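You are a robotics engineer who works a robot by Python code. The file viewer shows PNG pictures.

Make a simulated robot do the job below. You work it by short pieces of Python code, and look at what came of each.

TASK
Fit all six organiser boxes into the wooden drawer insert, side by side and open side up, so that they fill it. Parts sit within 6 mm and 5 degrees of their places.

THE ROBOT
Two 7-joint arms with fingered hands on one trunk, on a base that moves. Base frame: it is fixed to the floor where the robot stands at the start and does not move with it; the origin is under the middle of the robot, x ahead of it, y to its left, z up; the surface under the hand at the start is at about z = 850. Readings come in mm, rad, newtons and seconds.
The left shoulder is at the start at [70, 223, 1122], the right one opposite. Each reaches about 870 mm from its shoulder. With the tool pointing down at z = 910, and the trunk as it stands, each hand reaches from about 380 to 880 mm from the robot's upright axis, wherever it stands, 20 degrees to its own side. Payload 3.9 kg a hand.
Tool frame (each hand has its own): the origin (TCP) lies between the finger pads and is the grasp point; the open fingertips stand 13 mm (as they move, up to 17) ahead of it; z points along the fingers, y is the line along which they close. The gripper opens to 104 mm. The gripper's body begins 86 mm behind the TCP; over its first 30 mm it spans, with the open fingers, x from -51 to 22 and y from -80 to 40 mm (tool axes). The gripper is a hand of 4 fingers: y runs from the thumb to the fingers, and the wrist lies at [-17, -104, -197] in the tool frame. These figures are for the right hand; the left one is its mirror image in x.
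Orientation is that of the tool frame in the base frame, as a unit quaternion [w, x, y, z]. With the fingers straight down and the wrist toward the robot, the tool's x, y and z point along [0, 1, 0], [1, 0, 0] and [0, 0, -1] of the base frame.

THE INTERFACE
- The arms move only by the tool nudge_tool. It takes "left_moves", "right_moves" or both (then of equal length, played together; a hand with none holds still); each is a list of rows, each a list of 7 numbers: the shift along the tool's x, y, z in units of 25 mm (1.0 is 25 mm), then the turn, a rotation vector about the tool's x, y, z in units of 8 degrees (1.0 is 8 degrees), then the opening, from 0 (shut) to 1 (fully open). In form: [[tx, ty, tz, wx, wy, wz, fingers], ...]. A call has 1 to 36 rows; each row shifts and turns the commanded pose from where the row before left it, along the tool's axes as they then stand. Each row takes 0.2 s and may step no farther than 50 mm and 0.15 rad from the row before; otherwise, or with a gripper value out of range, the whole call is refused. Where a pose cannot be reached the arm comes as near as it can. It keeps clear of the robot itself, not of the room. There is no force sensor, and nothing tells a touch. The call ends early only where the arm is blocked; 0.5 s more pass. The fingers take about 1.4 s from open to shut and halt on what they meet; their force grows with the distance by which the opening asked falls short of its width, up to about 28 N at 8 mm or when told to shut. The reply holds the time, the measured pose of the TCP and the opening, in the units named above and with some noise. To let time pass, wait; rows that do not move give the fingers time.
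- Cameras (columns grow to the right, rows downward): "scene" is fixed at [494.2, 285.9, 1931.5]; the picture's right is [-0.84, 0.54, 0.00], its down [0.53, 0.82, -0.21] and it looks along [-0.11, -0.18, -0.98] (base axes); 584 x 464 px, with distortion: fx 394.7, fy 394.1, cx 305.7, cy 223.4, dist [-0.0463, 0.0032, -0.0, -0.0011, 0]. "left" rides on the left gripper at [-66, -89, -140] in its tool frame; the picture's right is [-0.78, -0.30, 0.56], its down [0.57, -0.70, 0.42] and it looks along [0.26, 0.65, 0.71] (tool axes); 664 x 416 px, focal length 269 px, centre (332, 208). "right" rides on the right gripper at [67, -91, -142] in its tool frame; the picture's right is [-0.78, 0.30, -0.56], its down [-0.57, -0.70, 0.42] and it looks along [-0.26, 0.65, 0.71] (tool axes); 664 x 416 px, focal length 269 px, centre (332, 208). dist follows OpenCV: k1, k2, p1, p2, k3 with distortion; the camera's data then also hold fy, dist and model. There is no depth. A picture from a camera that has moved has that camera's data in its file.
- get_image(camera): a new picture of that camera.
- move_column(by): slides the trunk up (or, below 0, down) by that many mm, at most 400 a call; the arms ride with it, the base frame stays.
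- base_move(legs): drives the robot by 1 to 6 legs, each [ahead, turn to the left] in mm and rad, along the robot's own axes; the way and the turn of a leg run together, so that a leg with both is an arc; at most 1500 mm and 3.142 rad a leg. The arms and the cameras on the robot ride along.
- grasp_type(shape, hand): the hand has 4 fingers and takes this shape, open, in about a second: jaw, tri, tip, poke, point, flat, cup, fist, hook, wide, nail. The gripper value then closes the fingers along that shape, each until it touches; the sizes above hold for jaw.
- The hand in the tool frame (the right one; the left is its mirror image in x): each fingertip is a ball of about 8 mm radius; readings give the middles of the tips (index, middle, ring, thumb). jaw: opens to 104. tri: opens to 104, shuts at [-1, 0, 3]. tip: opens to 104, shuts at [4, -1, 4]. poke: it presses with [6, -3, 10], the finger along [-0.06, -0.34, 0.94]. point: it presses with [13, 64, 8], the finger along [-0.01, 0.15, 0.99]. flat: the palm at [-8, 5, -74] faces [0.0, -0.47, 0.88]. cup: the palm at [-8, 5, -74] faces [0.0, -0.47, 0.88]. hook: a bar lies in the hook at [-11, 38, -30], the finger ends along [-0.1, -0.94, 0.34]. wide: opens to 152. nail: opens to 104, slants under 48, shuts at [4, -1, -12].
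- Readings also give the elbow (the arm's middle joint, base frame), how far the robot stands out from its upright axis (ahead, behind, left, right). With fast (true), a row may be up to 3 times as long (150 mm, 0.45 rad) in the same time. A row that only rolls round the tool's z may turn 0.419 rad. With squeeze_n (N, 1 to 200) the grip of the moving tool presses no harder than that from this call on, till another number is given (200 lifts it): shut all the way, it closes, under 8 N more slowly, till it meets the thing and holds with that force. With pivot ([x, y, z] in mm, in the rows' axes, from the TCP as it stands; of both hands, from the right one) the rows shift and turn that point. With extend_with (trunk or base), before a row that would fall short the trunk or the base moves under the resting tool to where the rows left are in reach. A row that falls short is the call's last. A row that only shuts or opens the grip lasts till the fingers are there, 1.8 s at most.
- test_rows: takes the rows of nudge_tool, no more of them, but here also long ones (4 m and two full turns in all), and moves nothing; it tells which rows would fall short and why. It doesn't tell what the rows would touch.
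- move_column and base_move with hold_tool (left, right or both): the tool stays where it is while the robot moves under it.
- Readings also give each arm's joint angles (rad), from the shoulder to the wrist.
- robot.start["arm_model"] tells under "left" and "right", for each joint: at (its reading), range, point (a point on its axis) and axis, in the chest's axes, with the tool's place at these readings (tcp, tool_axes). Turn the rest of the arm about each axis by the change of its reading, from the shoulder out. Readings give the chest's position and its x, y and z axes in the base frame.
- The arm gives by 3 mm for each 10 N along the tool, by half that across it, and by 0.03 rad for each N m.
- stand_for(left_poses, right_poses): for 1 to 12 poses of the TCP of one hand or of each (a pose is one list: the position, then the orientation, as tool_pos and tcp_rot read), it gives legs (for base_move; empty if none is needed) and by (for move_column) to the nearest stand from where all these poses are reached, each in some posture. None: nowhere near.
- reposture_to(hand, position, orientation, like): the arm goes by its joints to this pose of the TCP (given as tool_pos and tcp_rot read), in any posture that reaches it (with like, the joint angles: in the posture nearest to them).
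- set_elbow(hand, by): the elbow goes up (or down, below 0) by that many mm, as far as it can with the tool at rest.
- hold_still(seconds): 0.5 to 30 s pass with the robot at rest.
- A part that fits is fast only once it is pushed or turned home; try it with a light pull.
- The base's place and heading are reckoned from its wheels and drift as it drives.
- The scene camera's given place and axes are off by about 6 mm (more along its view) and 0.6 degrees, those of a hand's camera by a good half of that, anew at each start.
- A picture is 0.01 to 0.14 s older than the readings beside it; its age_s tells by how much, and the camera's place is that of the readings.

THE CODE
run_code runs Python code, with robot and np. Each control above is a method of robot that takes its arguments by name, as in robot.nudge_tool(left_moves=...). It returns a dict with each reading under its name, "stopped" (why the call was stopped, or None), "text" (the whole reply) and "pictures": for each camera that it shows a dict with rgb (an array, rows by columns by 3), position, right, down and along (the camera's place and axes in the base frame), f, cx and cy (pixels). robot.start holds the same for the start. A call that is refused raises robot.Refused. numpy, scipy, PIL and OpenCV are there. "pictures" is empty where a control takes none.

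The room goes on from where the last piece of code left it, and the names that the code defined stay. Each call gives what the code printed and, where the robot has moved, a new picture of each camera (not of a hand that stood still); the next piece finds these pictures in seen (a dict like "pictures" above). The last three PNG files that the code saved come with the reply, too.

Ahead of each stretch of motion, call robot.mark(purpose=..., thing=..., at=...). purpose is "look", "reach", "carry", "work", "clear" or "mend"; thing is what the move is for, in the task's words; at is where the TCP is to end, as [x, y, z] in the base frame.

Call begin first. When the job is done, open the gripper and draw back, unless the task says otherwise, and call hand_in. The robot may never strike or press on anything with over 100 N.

Request:
begin()

```text
The code runs in /workdir/runs/start0.
clock: 0.0
left_tool_pos: [382.4, 213.2, 1128.1]
left_tcp_rot: [0.0, 0.707, 0.707, 0.0]
left_grip_width: 103.6
left_shape: jaw
left_fingertips: [[-11.5, 59.3, 2.6], [11.0, 59.2, 4.4], [35.0, 60.2, 0.7], [0.5, -60.6, 0.9]]
left_joint angles: [0.003, 1.836, 0.705, 2.213, -1.374, 1.482, -2.34]
left_elbow: [94.5, 497.7, 1219.1]
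right_tool_pos: [576.2, -240.8, 1161.2]
right_tcp_rot: [0.0, 0.707, 0.707, 0.0]
right_grip_width: 103.7
right_shape: jaw
right_fingertips: [[11.7, 59.3, 3.5], [-10.9, 60.4, 4.6], [-35.3, 58.8, 0.2], [-0.2, -59.9, 0.7]]
right_joint angles: [1.232, 1.293, -0.497, 1.609, -1.822, 1.648, -2.632]
right_elbow: [254.4, -453.0, 1173.4]
trunk travel left (down, up): [-575.0, 365.0]
robot x, y, heading: [-1.7, -2.5, 0.003]
stands out: [653.0, 235.0, 572.0, 527.0]
chest position: [0.6, -0.0, 1121.9]
chest axes: [[1.0, 0.0, -0.0002], [0.0, 1.0, 0.0], [0.0002, 0.0, 1.0]]
at 0 s; pictures: scene, right, left
```

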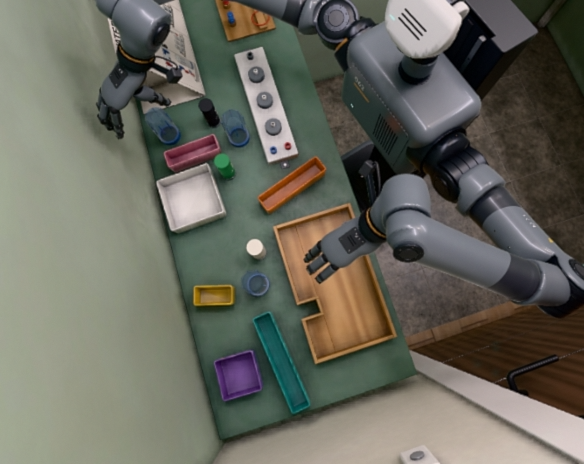

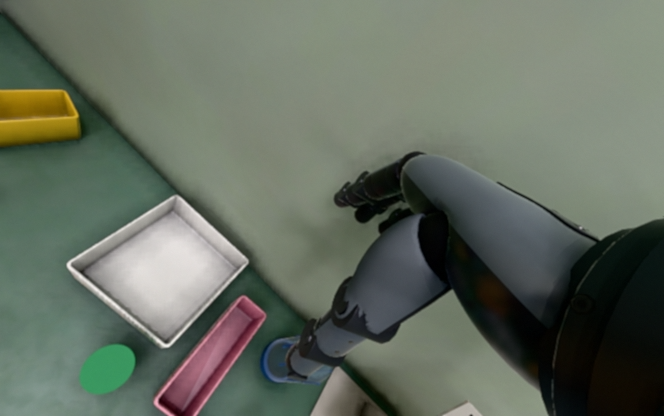

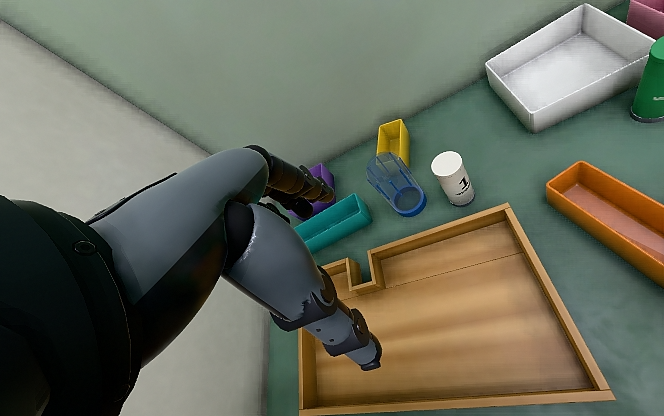

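```python
from PIL import Image
import cv2, json
S=robot.start
print(S.keys())
P=S['pictures']
for k,v in P.items():
    print(k,{a:(b if a!='rgb' else b.shape) for a,b in v.items()})
print(S['arm_model'])
def up(img,name,s=3,box=None):
    im=Image.fromarray(img)
    if box: im=im.crop(box)
    im=im.resize((im.width*s,im.height*s),Image.BICUBIC); im.save(name)
up(P['scene']['rgb'],'s0.png',4,(130,100,430,440))
up(P['left']['rgb'],'l0.png',2)
up(P['right']['rgb'],'r0.png',2)
```

```text
dict_keys(['stopped', 'text', 'clock', 'left_tool_pos', 'left_tcp_rot', 'left_grip_width', 'left_shape', 'left_fingertips', 'left_joint angles', 'left_elbow', 'right_tool_pos', 'right_tcp_rot', 'right_grip_width', 'right_shape', 'right_fingertips', 'right_joint angles', 'right_elbow', 'trunk travel left (down, up)', 'robot x, y, heading', 'stands out', 'chest position', 'chest axes', 'pictures', 'arm_model'])
scene {'position': array([ 494.2,  285.9, 1931.5]), 'right': array([-0.8434,  0.5373,  0.    ]), 'down': array([ 0.5253,  0.8247, -0.2095]), 'along': array([-0.1125, -0.1767, -0.9778]), 'f': 394.7, 'cx': 305.7, 'cy': 223.4, 'fy': 394.1, 'dist': array([-0.0463,  0.0032, -0.    , -0.0011,  0.    ]), 'model': 'radial', 'age_s': 0.104, 'rgb': (464, 584, 3)}
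right {'position': array([ 484.6, -176.5, 1304.2]), 'right': array([ 0.2958, -0.7749,  0.5586]), 'down': array([-0.7005, -0.5736, -0.4247]), 'along': array([ 0.6494, -0.2657, -0.7124]), 'f': 268.8, 'cx': 332.0, 'cy': 208.0, 'age_s': 0.1, 'rgb': (416, 664, 3)}
left {'position': array([ 291.6,  147.7, 1269.6]), 'right': array([-0.297 , -0.7756, -0.557 ]), 'down': array([-0.7024,  0.5726, -0.4228]), 'along': array([ 0.6469,  0.2657, -0.7147]), 'f': 268.8, 'cx': 332.0, 'cy': 208.0, 'age_s': 0.097, 'rgb': (416, 664, 3)}
{'left': {'at': [0.00401, 1.83644, 0.70546, 2.21395, -1.37357, 1.48126, -2.34049], 'range': [[-1.15192, 2.96706], [-0.40143, 2.56563], [-2.56563, 2.56563], [0.03491, 2.51327], [-2.86234, 2.86234], [-2.00713, 2.00713], [-3.00197, 3.00197]], 'point': [[69.8, 153.5, 0.1], [69.9, 223.0, 0.1], [69.9, 306.7, 22.9], [92.5, 497.0, 94.7], [172.3, 438.9, 149.9], [277.7, 230.2, 203.4], [310.8, 230.2, 159.5]], 'axis': [[0.0, -0.9553, -0.2955], [1.0, -0.0012, 0.004], [-0.0001, -0.9649, -0.2626], [0.6516, 0.1991, -0.732], [-0.607, 0.7156, -0.3456], [0.5739, 0.6956, 0.4323], [-0.6018, 0.0002, 0.7986]], 'slides': [False, False, False, False, False, False, False], 'tcp': [382.1, 213.4, 6.9], 'tool_axes': [[0.0006, 1.0, 0.0001], [1.0, -0.0006, 0.0], [0.0, 0.0001, -1.0]]}, 'right': {'at': [1.2329, 1.29294, -0.49759, 1.60902, -1.82143, 1.64794, -2.63108], 'range': [[-1.15192, 2.96706], [-0.40143, 2.56563], [-2.56563, 2.56563], [0.03491, 2.51327], [-2.86234, 2.86234], [-2.00713, 2.00713], [-3.00197, 3.00197]], 'point': [[69.8, -153.5, 0.1], [89.2, -219.0, 13.2], [133.9, -293.1, 19.7], [258.1, -452.3, 52.3], [344.9, -424.1, 119.0], [471.1, -257.5, 236.6], [504.2, -257.4, 192.6]], 'axis': [[0.0, -0.9553, 0.2955], [-0.3314, -0.2788, -0.9014], [0.5153, -0.8538, 0.0746], [-0.5363, -0.2533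, 0.8051], [0.6482, 0.4872, 0.5852], [-0.3906, 0.8725, -0.2937], [0.6017, 0.0005, -0.7987]], 'slides': [False, False, False, False, False, False, False], 'tcp': [575.5, -240.6, 40.0], 'tool_axes': [[-0.0004, 1.0, 0.0003], [1.0, 0.0004, -0.0001], [-0.0001, 0.0003, -1.0]]}}
at 0 s; pictures: s0.png, l0.png, r0.png
```

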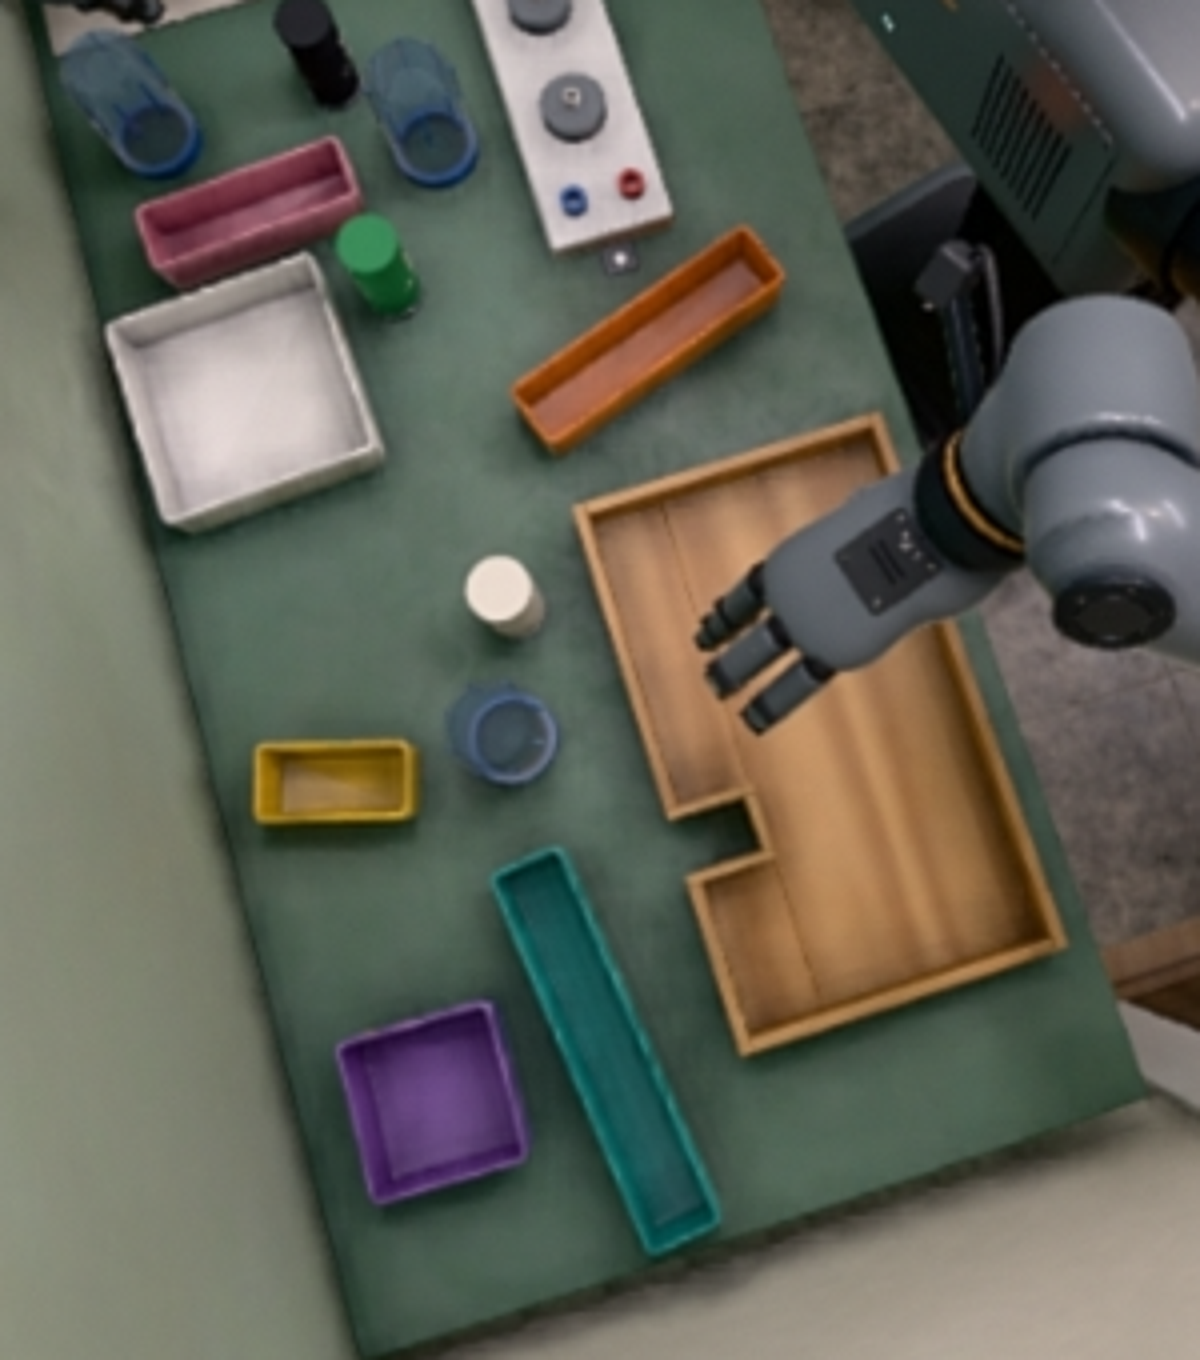

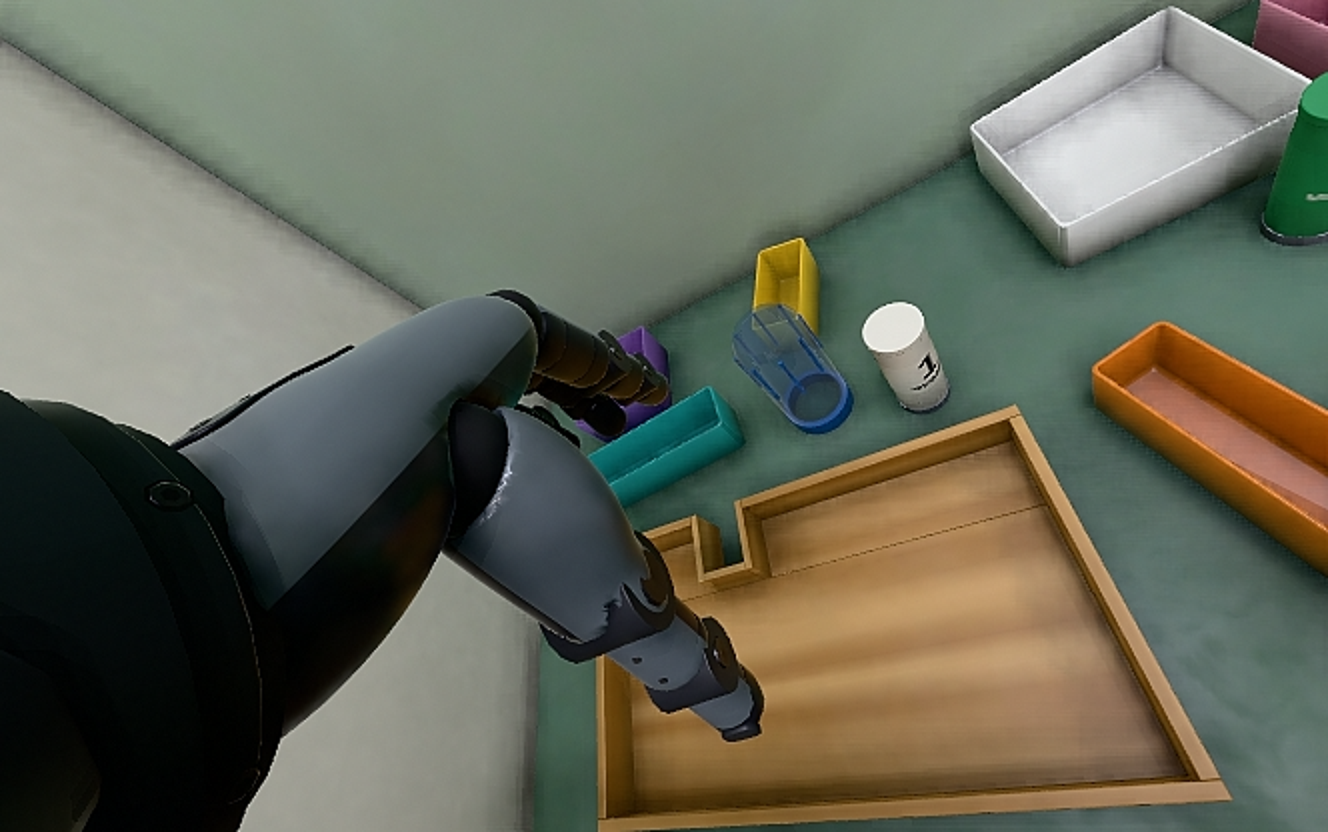

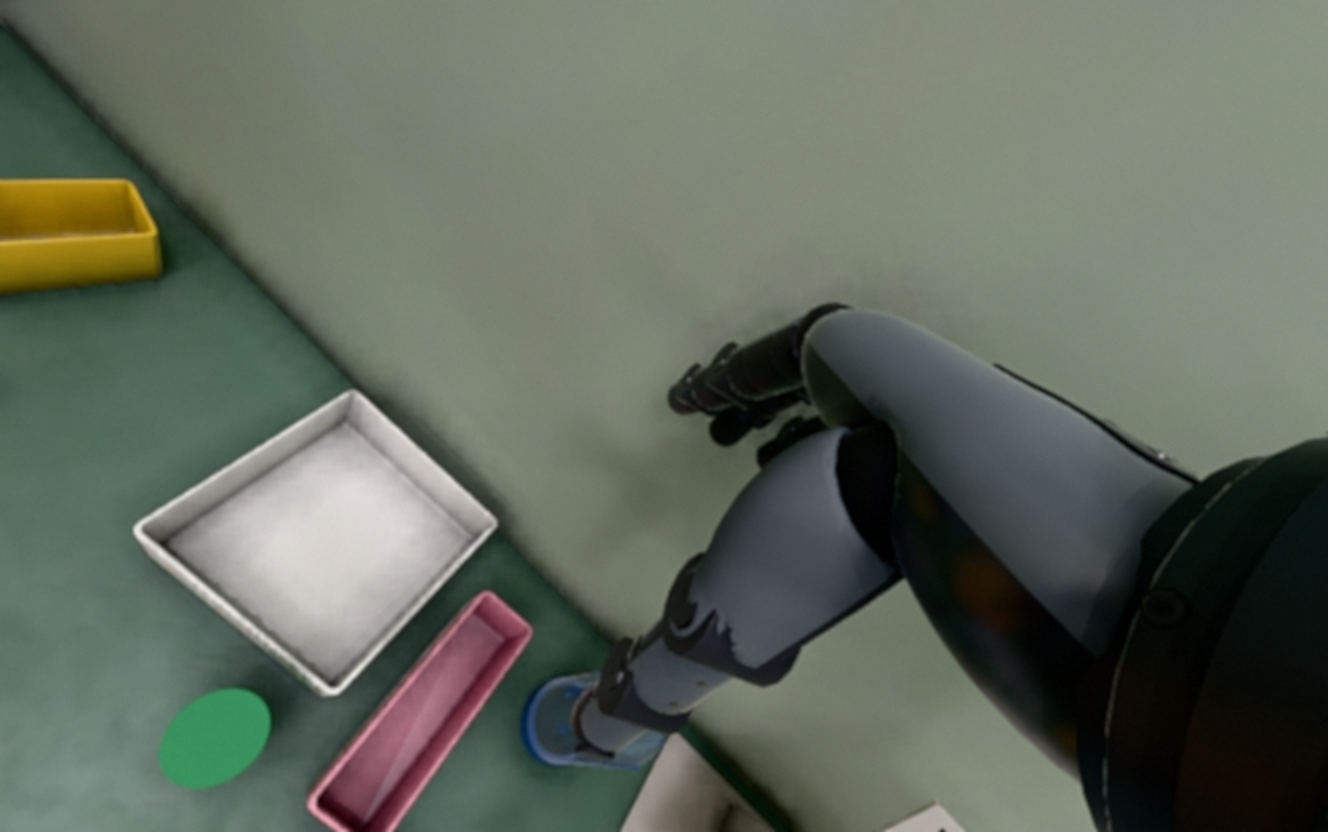

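```python
from scipy.spatial.transform import Rotation as Rot
from PIL import ImageDraw
def proj(c,p):
    p=np.atleast_2d(np.array(p,float)); d=p-c['position']
    x=d@c['right']; y=d@c['down']; z=d@c['along']
    x=x/z;y=y/z
    if 'dist' in c:
        k1,k2,p1,p2,k3=c['dist']; r2=x*x+y*y
        f=1+k1*r2+k2*r2**2+k3*r2**3
        x,y=x*f+2*p1*x*y+p2*(r2+2*x*x), y*f+p1*(r2+2*y*y)+2*p2*x*y
    return np.stack([c['f']*x+c['cx'],c.get('fy',c['f'])*y+c['cy']],-1)
def ray(c,uv):
    x=(uv[0]-c['cx'])/c['f']; y=(uv[1]-c['cy'])/c.get('fy',c['f'])
    if 'dist' in c:
        k1,k2,p1,p2,k3=c['dist']; x0,y0=x,y
        for i in range(10):
            r2=x*x+y*y; f=1+k1*r2+k2*r2**2+k3*r2**3
            x,y=(x0-2*p1*x*y-p2*(r2+2*x*x))/f,(y0-p1*(r2+2*y*y)-2*p2*x*y)/f
    d=x*c['right']+y*c['down']+c['along']; return d/np.linalg.norm(d)
def onz(c,uv,z):
    d=ray(c,uv); return c['position']+d*(z-c['position'][2])/d[2]
def tri(obs):
    A=np.zeros((3,3));b=np.zeros(3)
    for c,uv in obs:
        d=ray(c,uv);M=np.eye(3)-np.outer(d,d);A+=M;b+=M@c['position']
    p=np.linalg.solve(A,b)
    return p,[float(np.linalg.norm(np.cross(p-c['position'],ray(c,uv)))) for c,uv in obs]
def ortho(c,z,xr,yr,s=1.5,name=None,grid=50):
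    # up = +x, left = +y
    xs=xr[1]-(np.arange(int((xr[1]-xr[0])*s))+.5)/s; ys=yr[1]-(np.arange(int((yr[1]-yr[0])*s))+.5)/s
    X,Y=np.meshgrid(xs,ys,indexing='ij')
    pts=np.stack([X.ravel(),Y.ravel(),np.full(X.size,z)],1)
    uv=proj(c,pts).astype(np.float32)
    bad=((pts-c['position'])@c['along'])<=0
    uv[bad]=-100
    o=cv2.remap(c['rgb'],uv[:,0].reshape(X.shape),uv[:,1].reshape(X.shape),cv2.INTER_CUBIC)
    im=Image.fromarray(o); d=ImageDraw.Draw(im,'RGBA')
    if grid:
        for x in range(int(np.ceil(xr[0]/grid)*grid),int(xr[1])+1,grid):
            d.line([(0,(xr[1]-x)*s),(im.width,(xr[1]-x)*s)],fill=(255,255,255,60)); d.text((2,(xr[1]-x)*s),str(x),fill=(255,255,0,255))
        for y in range(int(np.ceil(yr[0]/grid)*grid),int(yr[1])+1,grid):
            d.line([((yr[1]-y)*s,0),((yr[1]-y)*s,im.height)],fill=(255,255,255,60)); d.text(((yr[1]-y)*s+2,2),str(y),fill=(255,255,0,255))
    if name: im.save(name)
    return im
sc=P['scene'];L0=P['left'];R0=P['right']
s4=lambda u,v:(130+(u)/4-.5,100+(v)/4-.5)
h2=lambda u,v:(u/2-.5,v/2-.5)
print('white corner',tri([(sc,s4(381,452)),(L0,h2(1066,226)),(R0,h2(137,529))]))
print('white corner',tri([(sc,s4(167,522)),(L0,h2(973,126)),(R0,h2(352,392))]))
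print('white corner',tri([(sc,s4(106,324)),(L0,h2(1172,8)),(R0,h2(496,522))]))
print('insert corner',tri([(sc,s4(573,506)),(L0,h2(1016,405))]))
print('insert corner',tri([(sc,s4(879,411)),(L0,h2(1231,799))]))
print('insert corner',tri([(sc,s4(670,820)),(L0,h2(735,503))]))
print('orange corner',tri([(sc,s4(513,390)),(L0,h2(1163,321))]))
print('orange corner',tri([(sc,s4(554,450)),(L0,h2(1092,368))]))
print('yellow corner',tri([(sc,s4(255,743)),(L0,h2(803,237)),(R0,h2(158,235))]))
print('pink corner',tri([(sc,s4(135,210)),(R0,h2(533,630))]))
print('white can top',tri([(sc,s4(499,590)),(L0,h2(893,327))]))
print('green can top',tri([(sc,s4(367,242)),(R0,h2(215,738))]))
ortho(sc,895,(100,850),(-400,750),1.2,'o0.png')
```

```text
white corner (array([549.97245251, -53.80183671, 884.17219312]), [8.12898871295912, 5.833065083395554, 5.616970652700772])
white corner (array([694.22548534, -85.49939518, 886.54891526]), [3.694526127689268, 4.106176742293578, 3.8757551953184315])
white corner (array([ 663.88503534, -230.79194961,  887.2178647 ]), [3.6910470464926095, 4.331654228625723, 3.3475671772950846])
insert corner (array([453.56390008,  59.21952225, 900.31971888]), [0.8900792273949205, 0.8900792273949362])
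insert corner (array([258.13740624, 120.68236045, 952.55826986]), [1.6996836325049802, 1.6996836325049411])
insert corner (array([510.41480327, 264.30651515, 889.66804929]), [3.1141810545214383, 3.1141810545214392])
orange corner (array([446.82859064, -27.93355678, 908.09358533]), [1.8674348707160173, 1.8674348707161468])
orange corner (array([444.37200932,  19.76894267, 910.15480702]), [1.3666542065184304, 1.3666542065185312])
yellow corner (array([715.93688114,  78.465758  , 887.76611029]), [3.2910272838829275, 4.623111396054211, 3.7687036341503295])
pink corner (array([ 606.17500599, -300.13530017,  881.48795452]), [3.146323165752396, 3.146323165752453])
white can top (array([522.89635662,  90.25910369, 950.73694945]), [0.19432283546235657, 0.1943228354623018])
green can top (array([ 478.55215426, -165.86843622,  928.06036345]), [1.7270453860671746, 1.727045386067116])
at 0 s; pictures: o0.png
```

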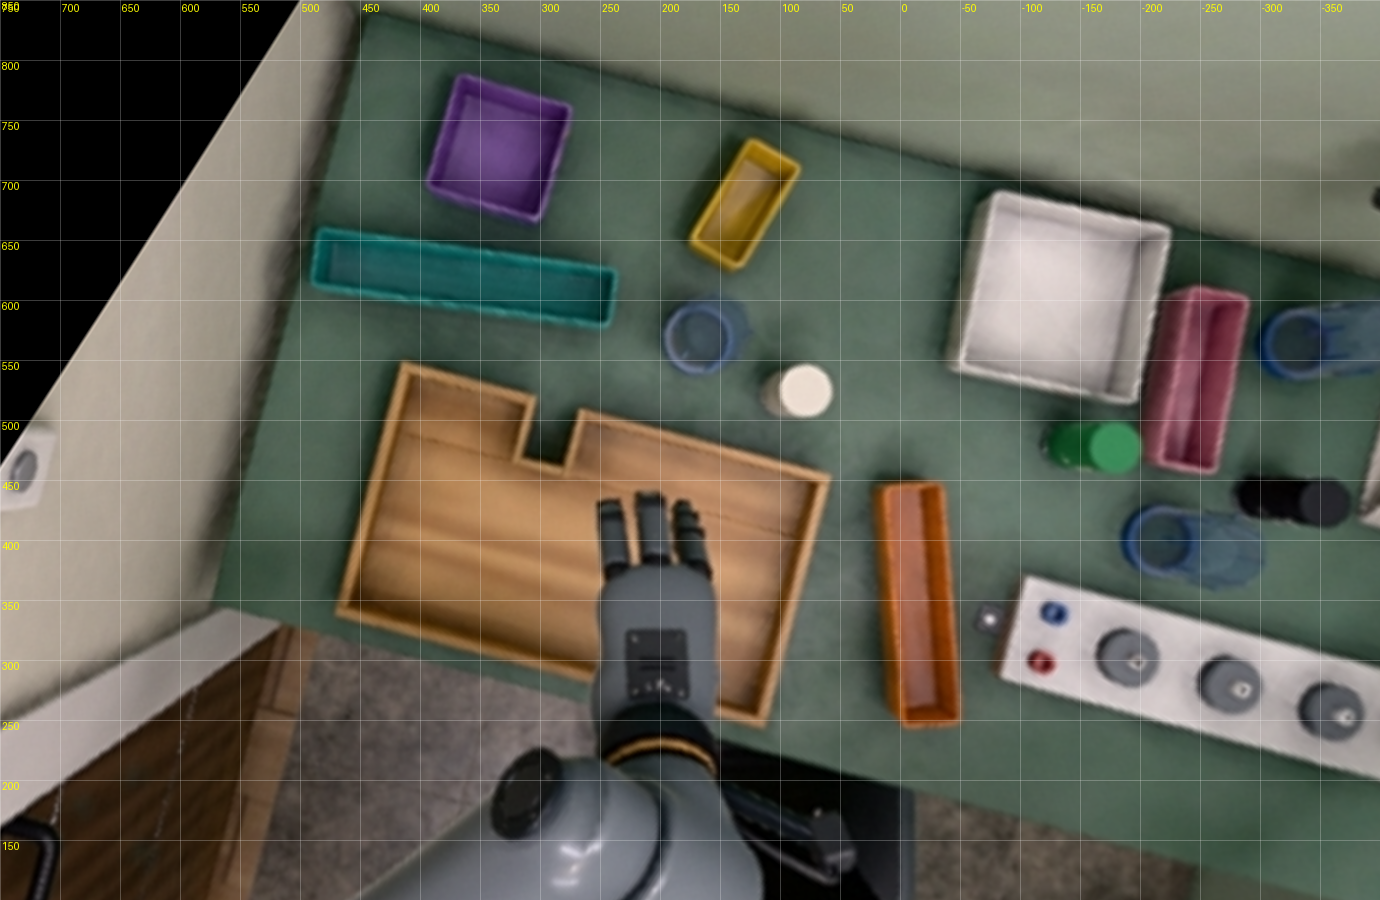

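```python
def snap(cam,n=6):
    cs=[robot.get_image(camera=cam)['pictures'][cam] for i in range(n)]
    c=dict(cs[0]); c['rgb']=np.mean([x['rgb'] for x in cs],0).round().astype(np.uint8)
    for k in ['position','right','down','along']:
        c[k]=np.mean([x[k] for x in cs],0)
    print(cam,np.std([x['position'] for x in cs],0),np.std([x['along'] for x in cs],0))
    return c
sc=snap('scene');L0=snap('left');R0=snap('right')
def zoom(c,box,s,name,pts=None,lines=None,gamma=1.0):
    im=Image.fromarray((255*(c['rgb']/255.)**gamma).astype(np.uint8)).crop(box)
    im=im.resize((im.width*s,im.height*s),Image.BICUBIC); d=ImageDraw.Draw(im,'RGBA')
    f=lambda p:((p[0]-box[0]+.5)*s,(p[1]-box[1]+.5)*s)
    st=10 if s>=6 else 20
    for u in range((box[0]//st+1)*st,box[2],st):
        x=f((u,0))[0]; d.line([(x,0),(x,6)],fill=(255,255,0,255)); d.text((x+2,6),str(u),fill=(255,255,0,255))
    for v in range((box[1]//st+1)*st,box[3],st):
        y=f((0,v))[1]; d.line([(0,y),(6,y)],fill=(255,255,0,255)); d.text((8,y-4),str(v),fill=(255,255,0,255))
    if lines is not None:
        for l in lines: d.line([f(p) for p in l],fill=(0,255,255,200),width=1)
    if pts is not None:
        for p in pts:
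            x,y=f(p); d.ellipse([x-2,y-2,x+2,y+2],outline=(255,0,0,255))
    im.save(name)
zoom(L0,(280,100,480,320),6,'a.png')
zoom(L0,(470,0,664,220),6,'b.png')
zoom(L0,(470,190,664,416),6,'c.png')
```

```text
scene [0.00000000e+00 5.68434189e-14 0.00000000e+00] [0.00000000e+00 0.00000000e+00 1.11022302e-16]
left [5.68434189e-14 2.84217094e-14 2.27373675e-13] [0. 0. 0.]
right [5.68434189e-14 0.00000000e+00 0.00000000e+00] [0. 0. 0.]
at 0 s; pictures: a.png, b.png, c.png
```

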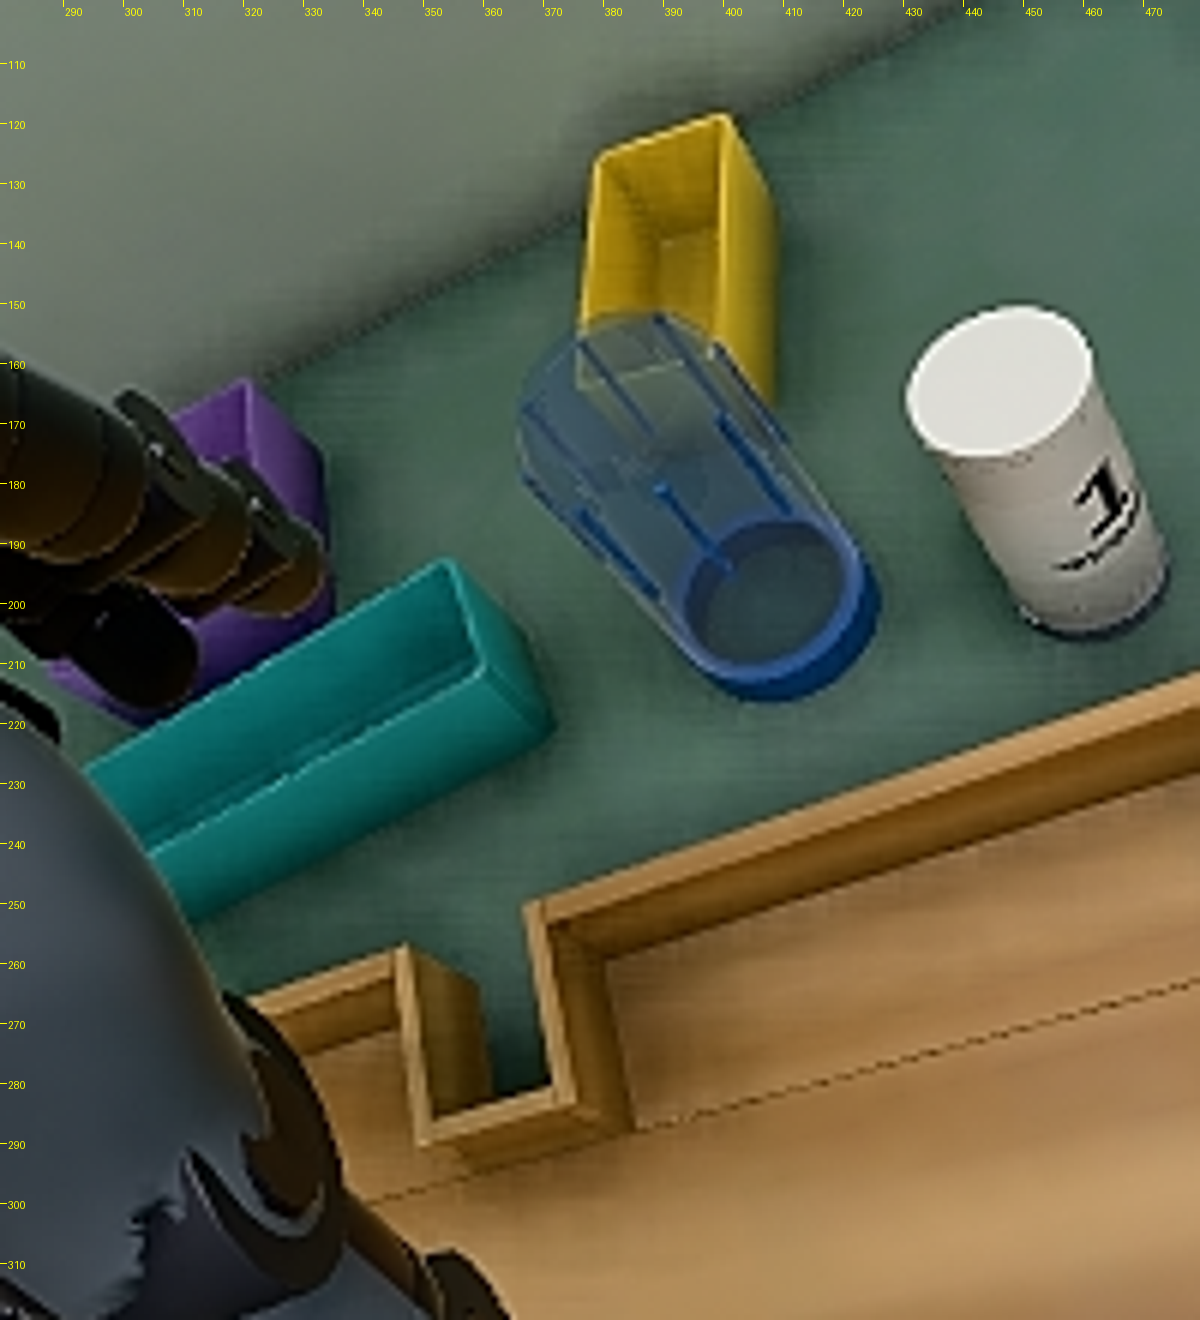

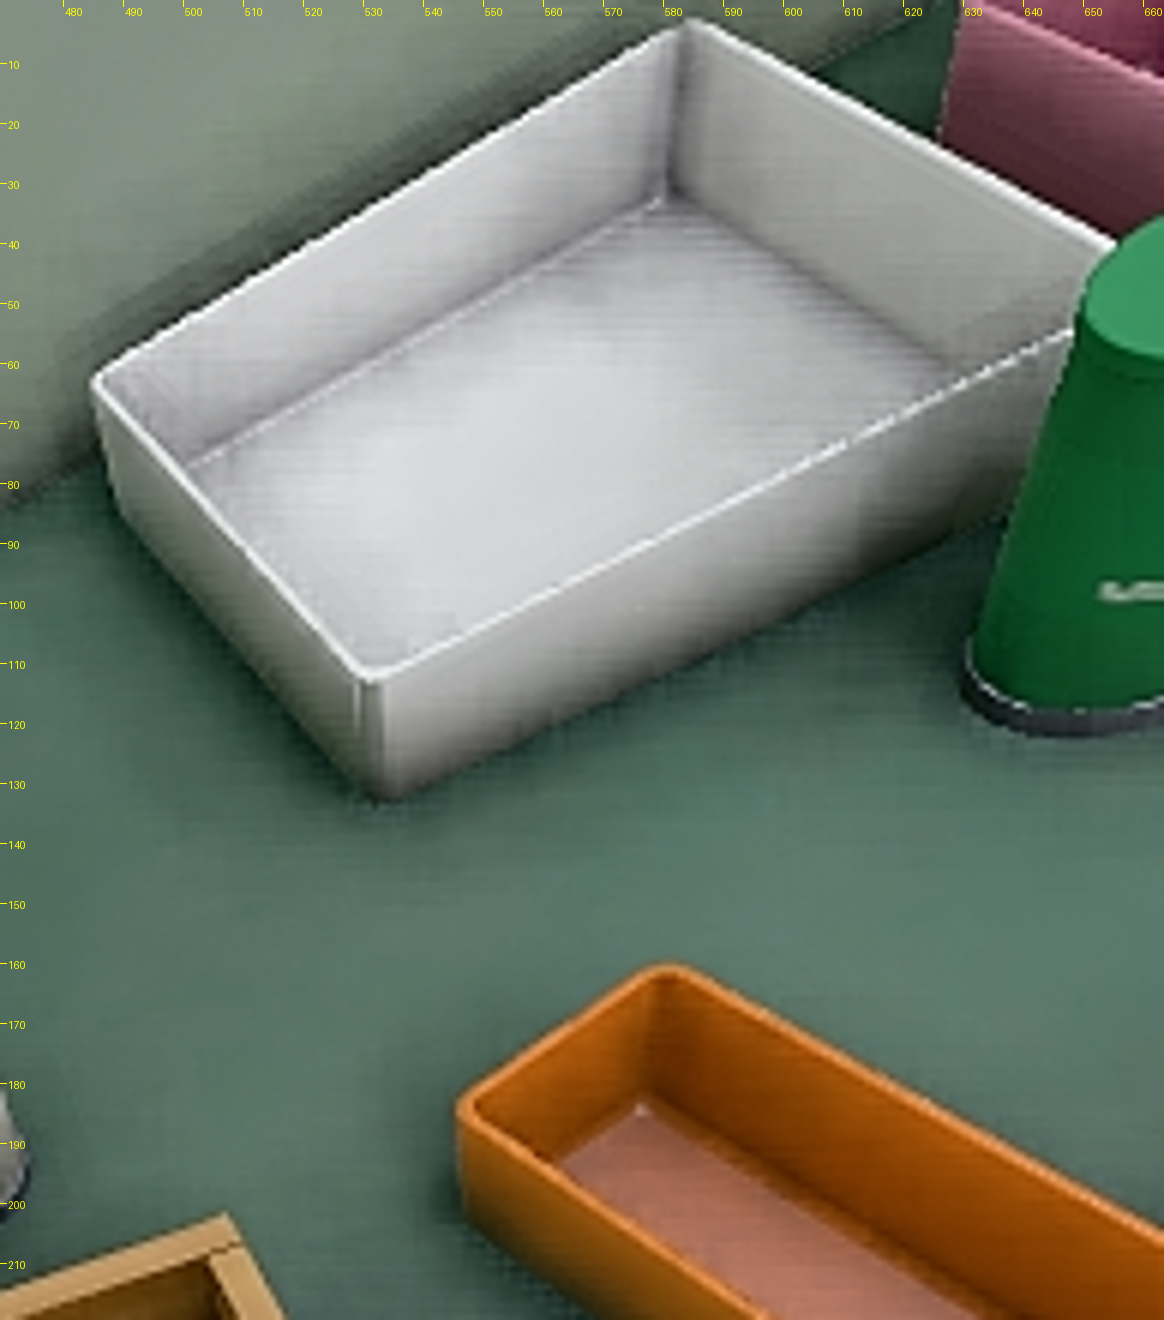

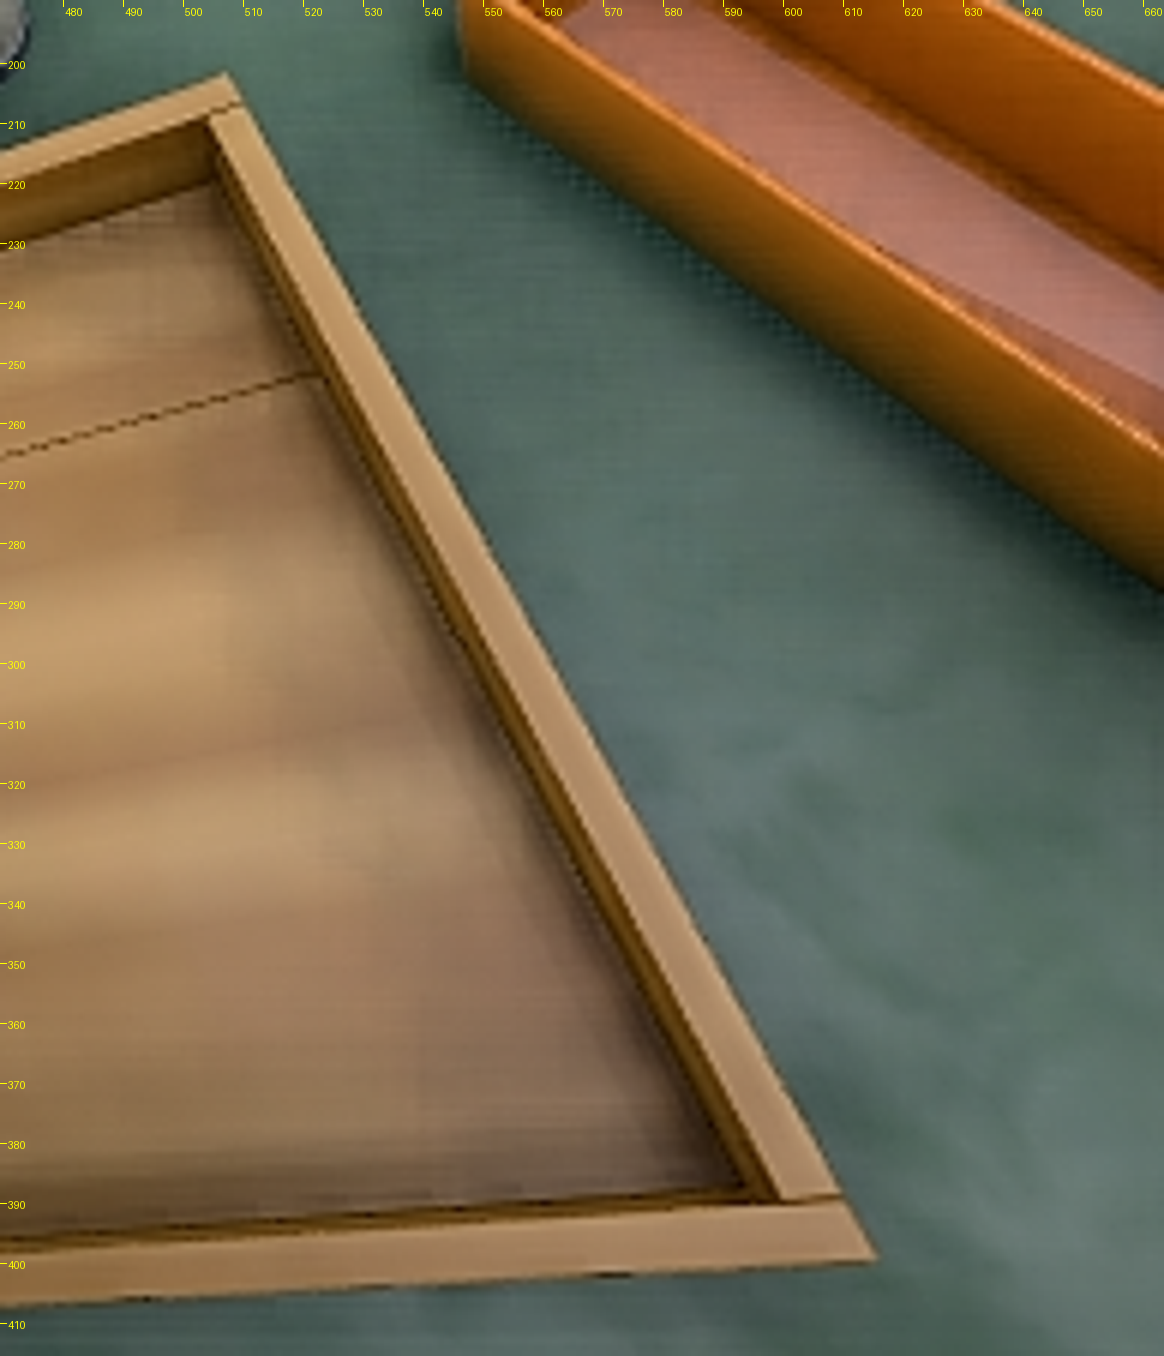

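```python
zoom(sc,(260,190,410,375),7,'a.png')
zoom(sc,(145,120,335,240),7,'b.png')
zoom(sc,(180,270,330,425),8,'c.png')
```

```text
at 0 s; pictures: a.png, b.png, c.png
```

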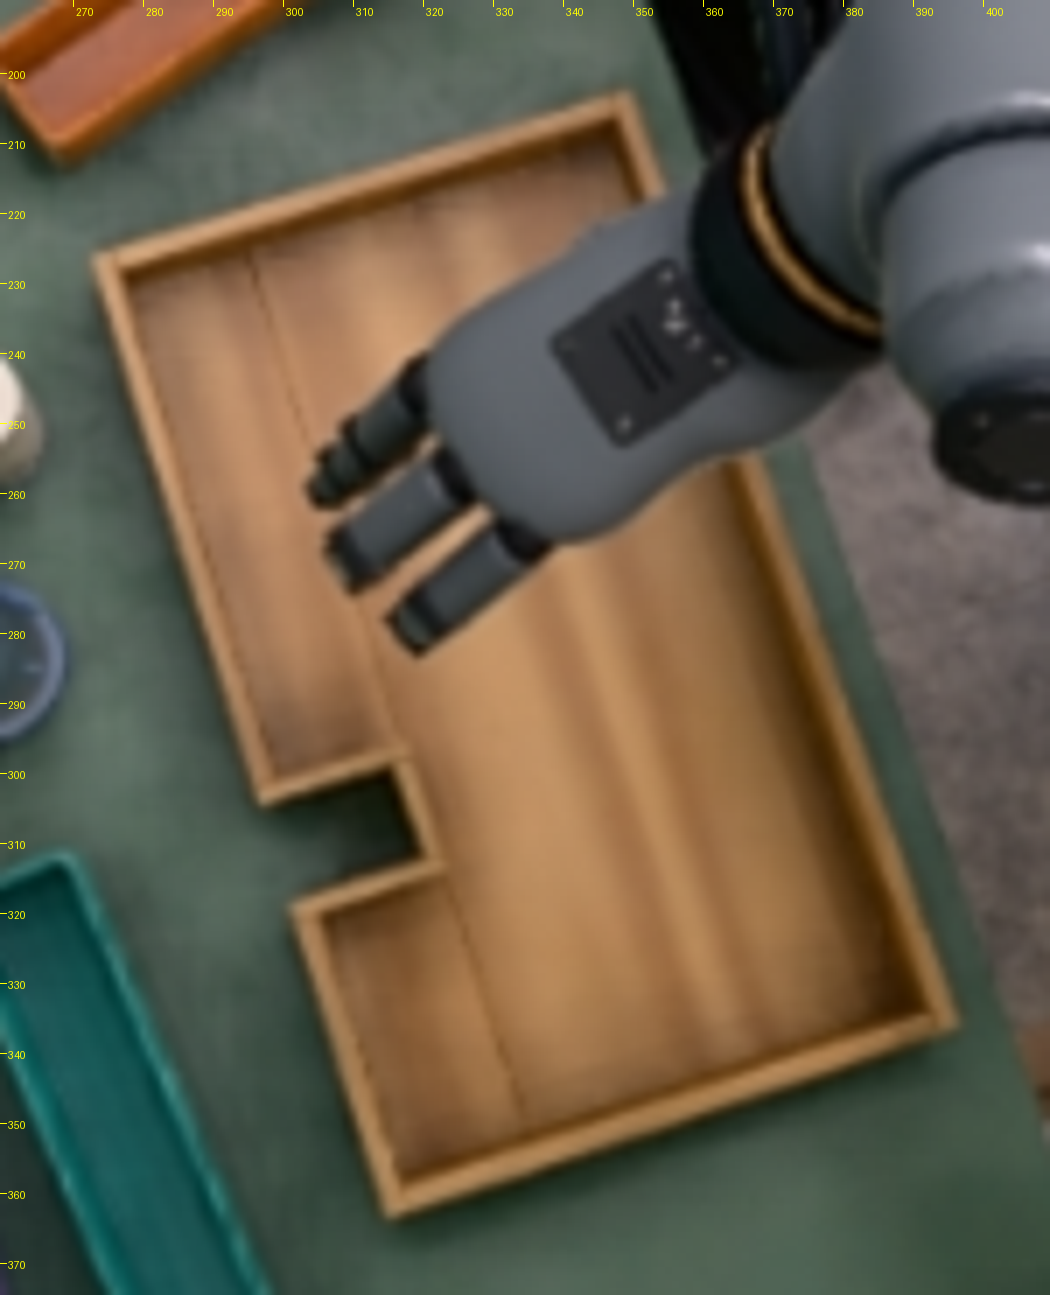

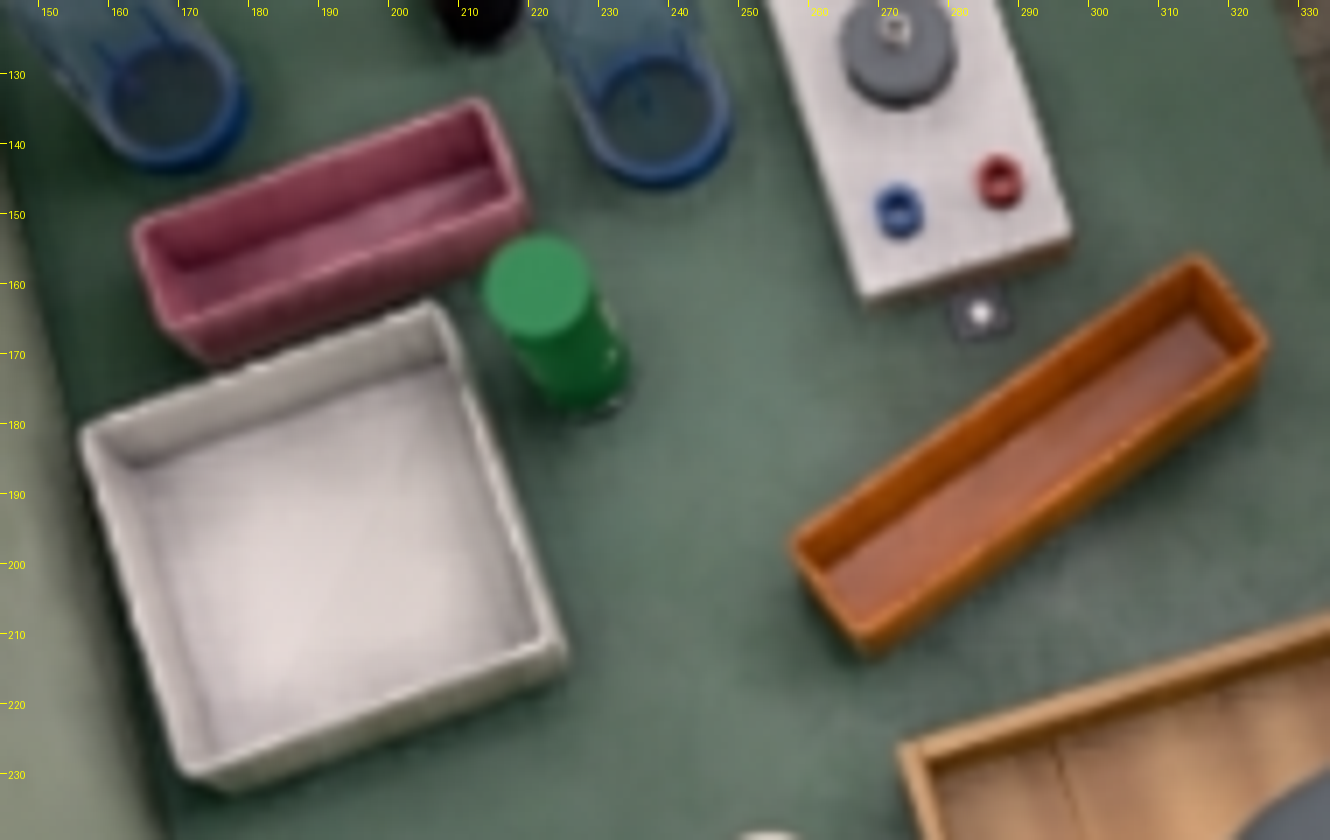

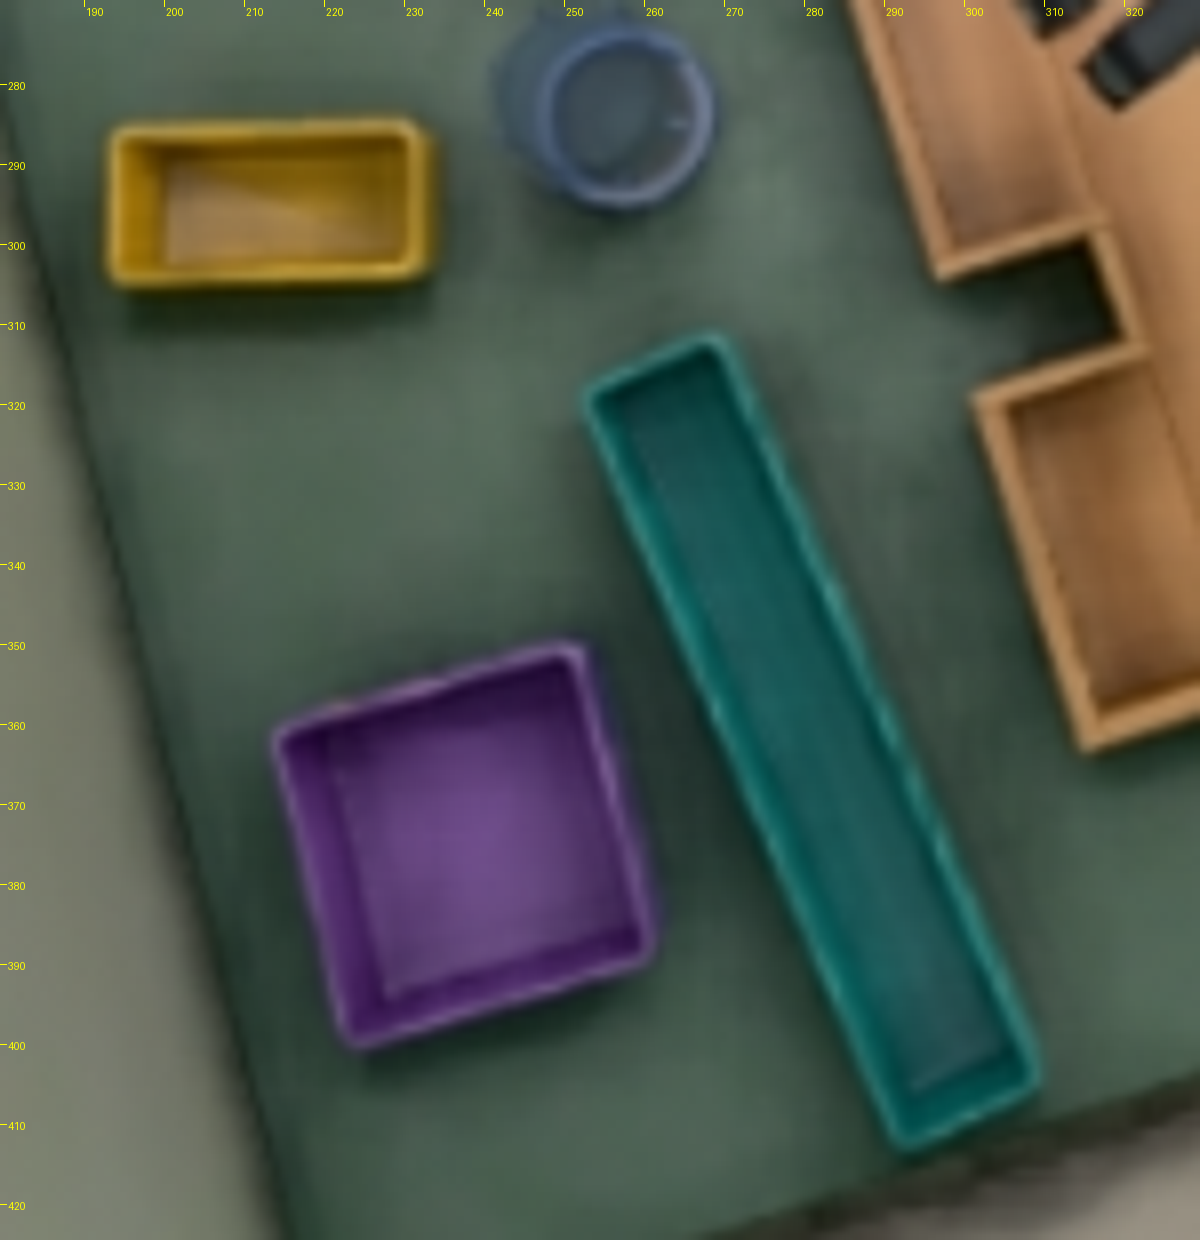

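```python
zoom(R0,(55,185,285,416),6,'a.png')
zoom(R0,(0,70,110,160),8,'b.png')
zoom(L0,(280,310,400,416),8,'c.png')
```

```text
at 0 s; pictures: a.png, b.png, c.png
```

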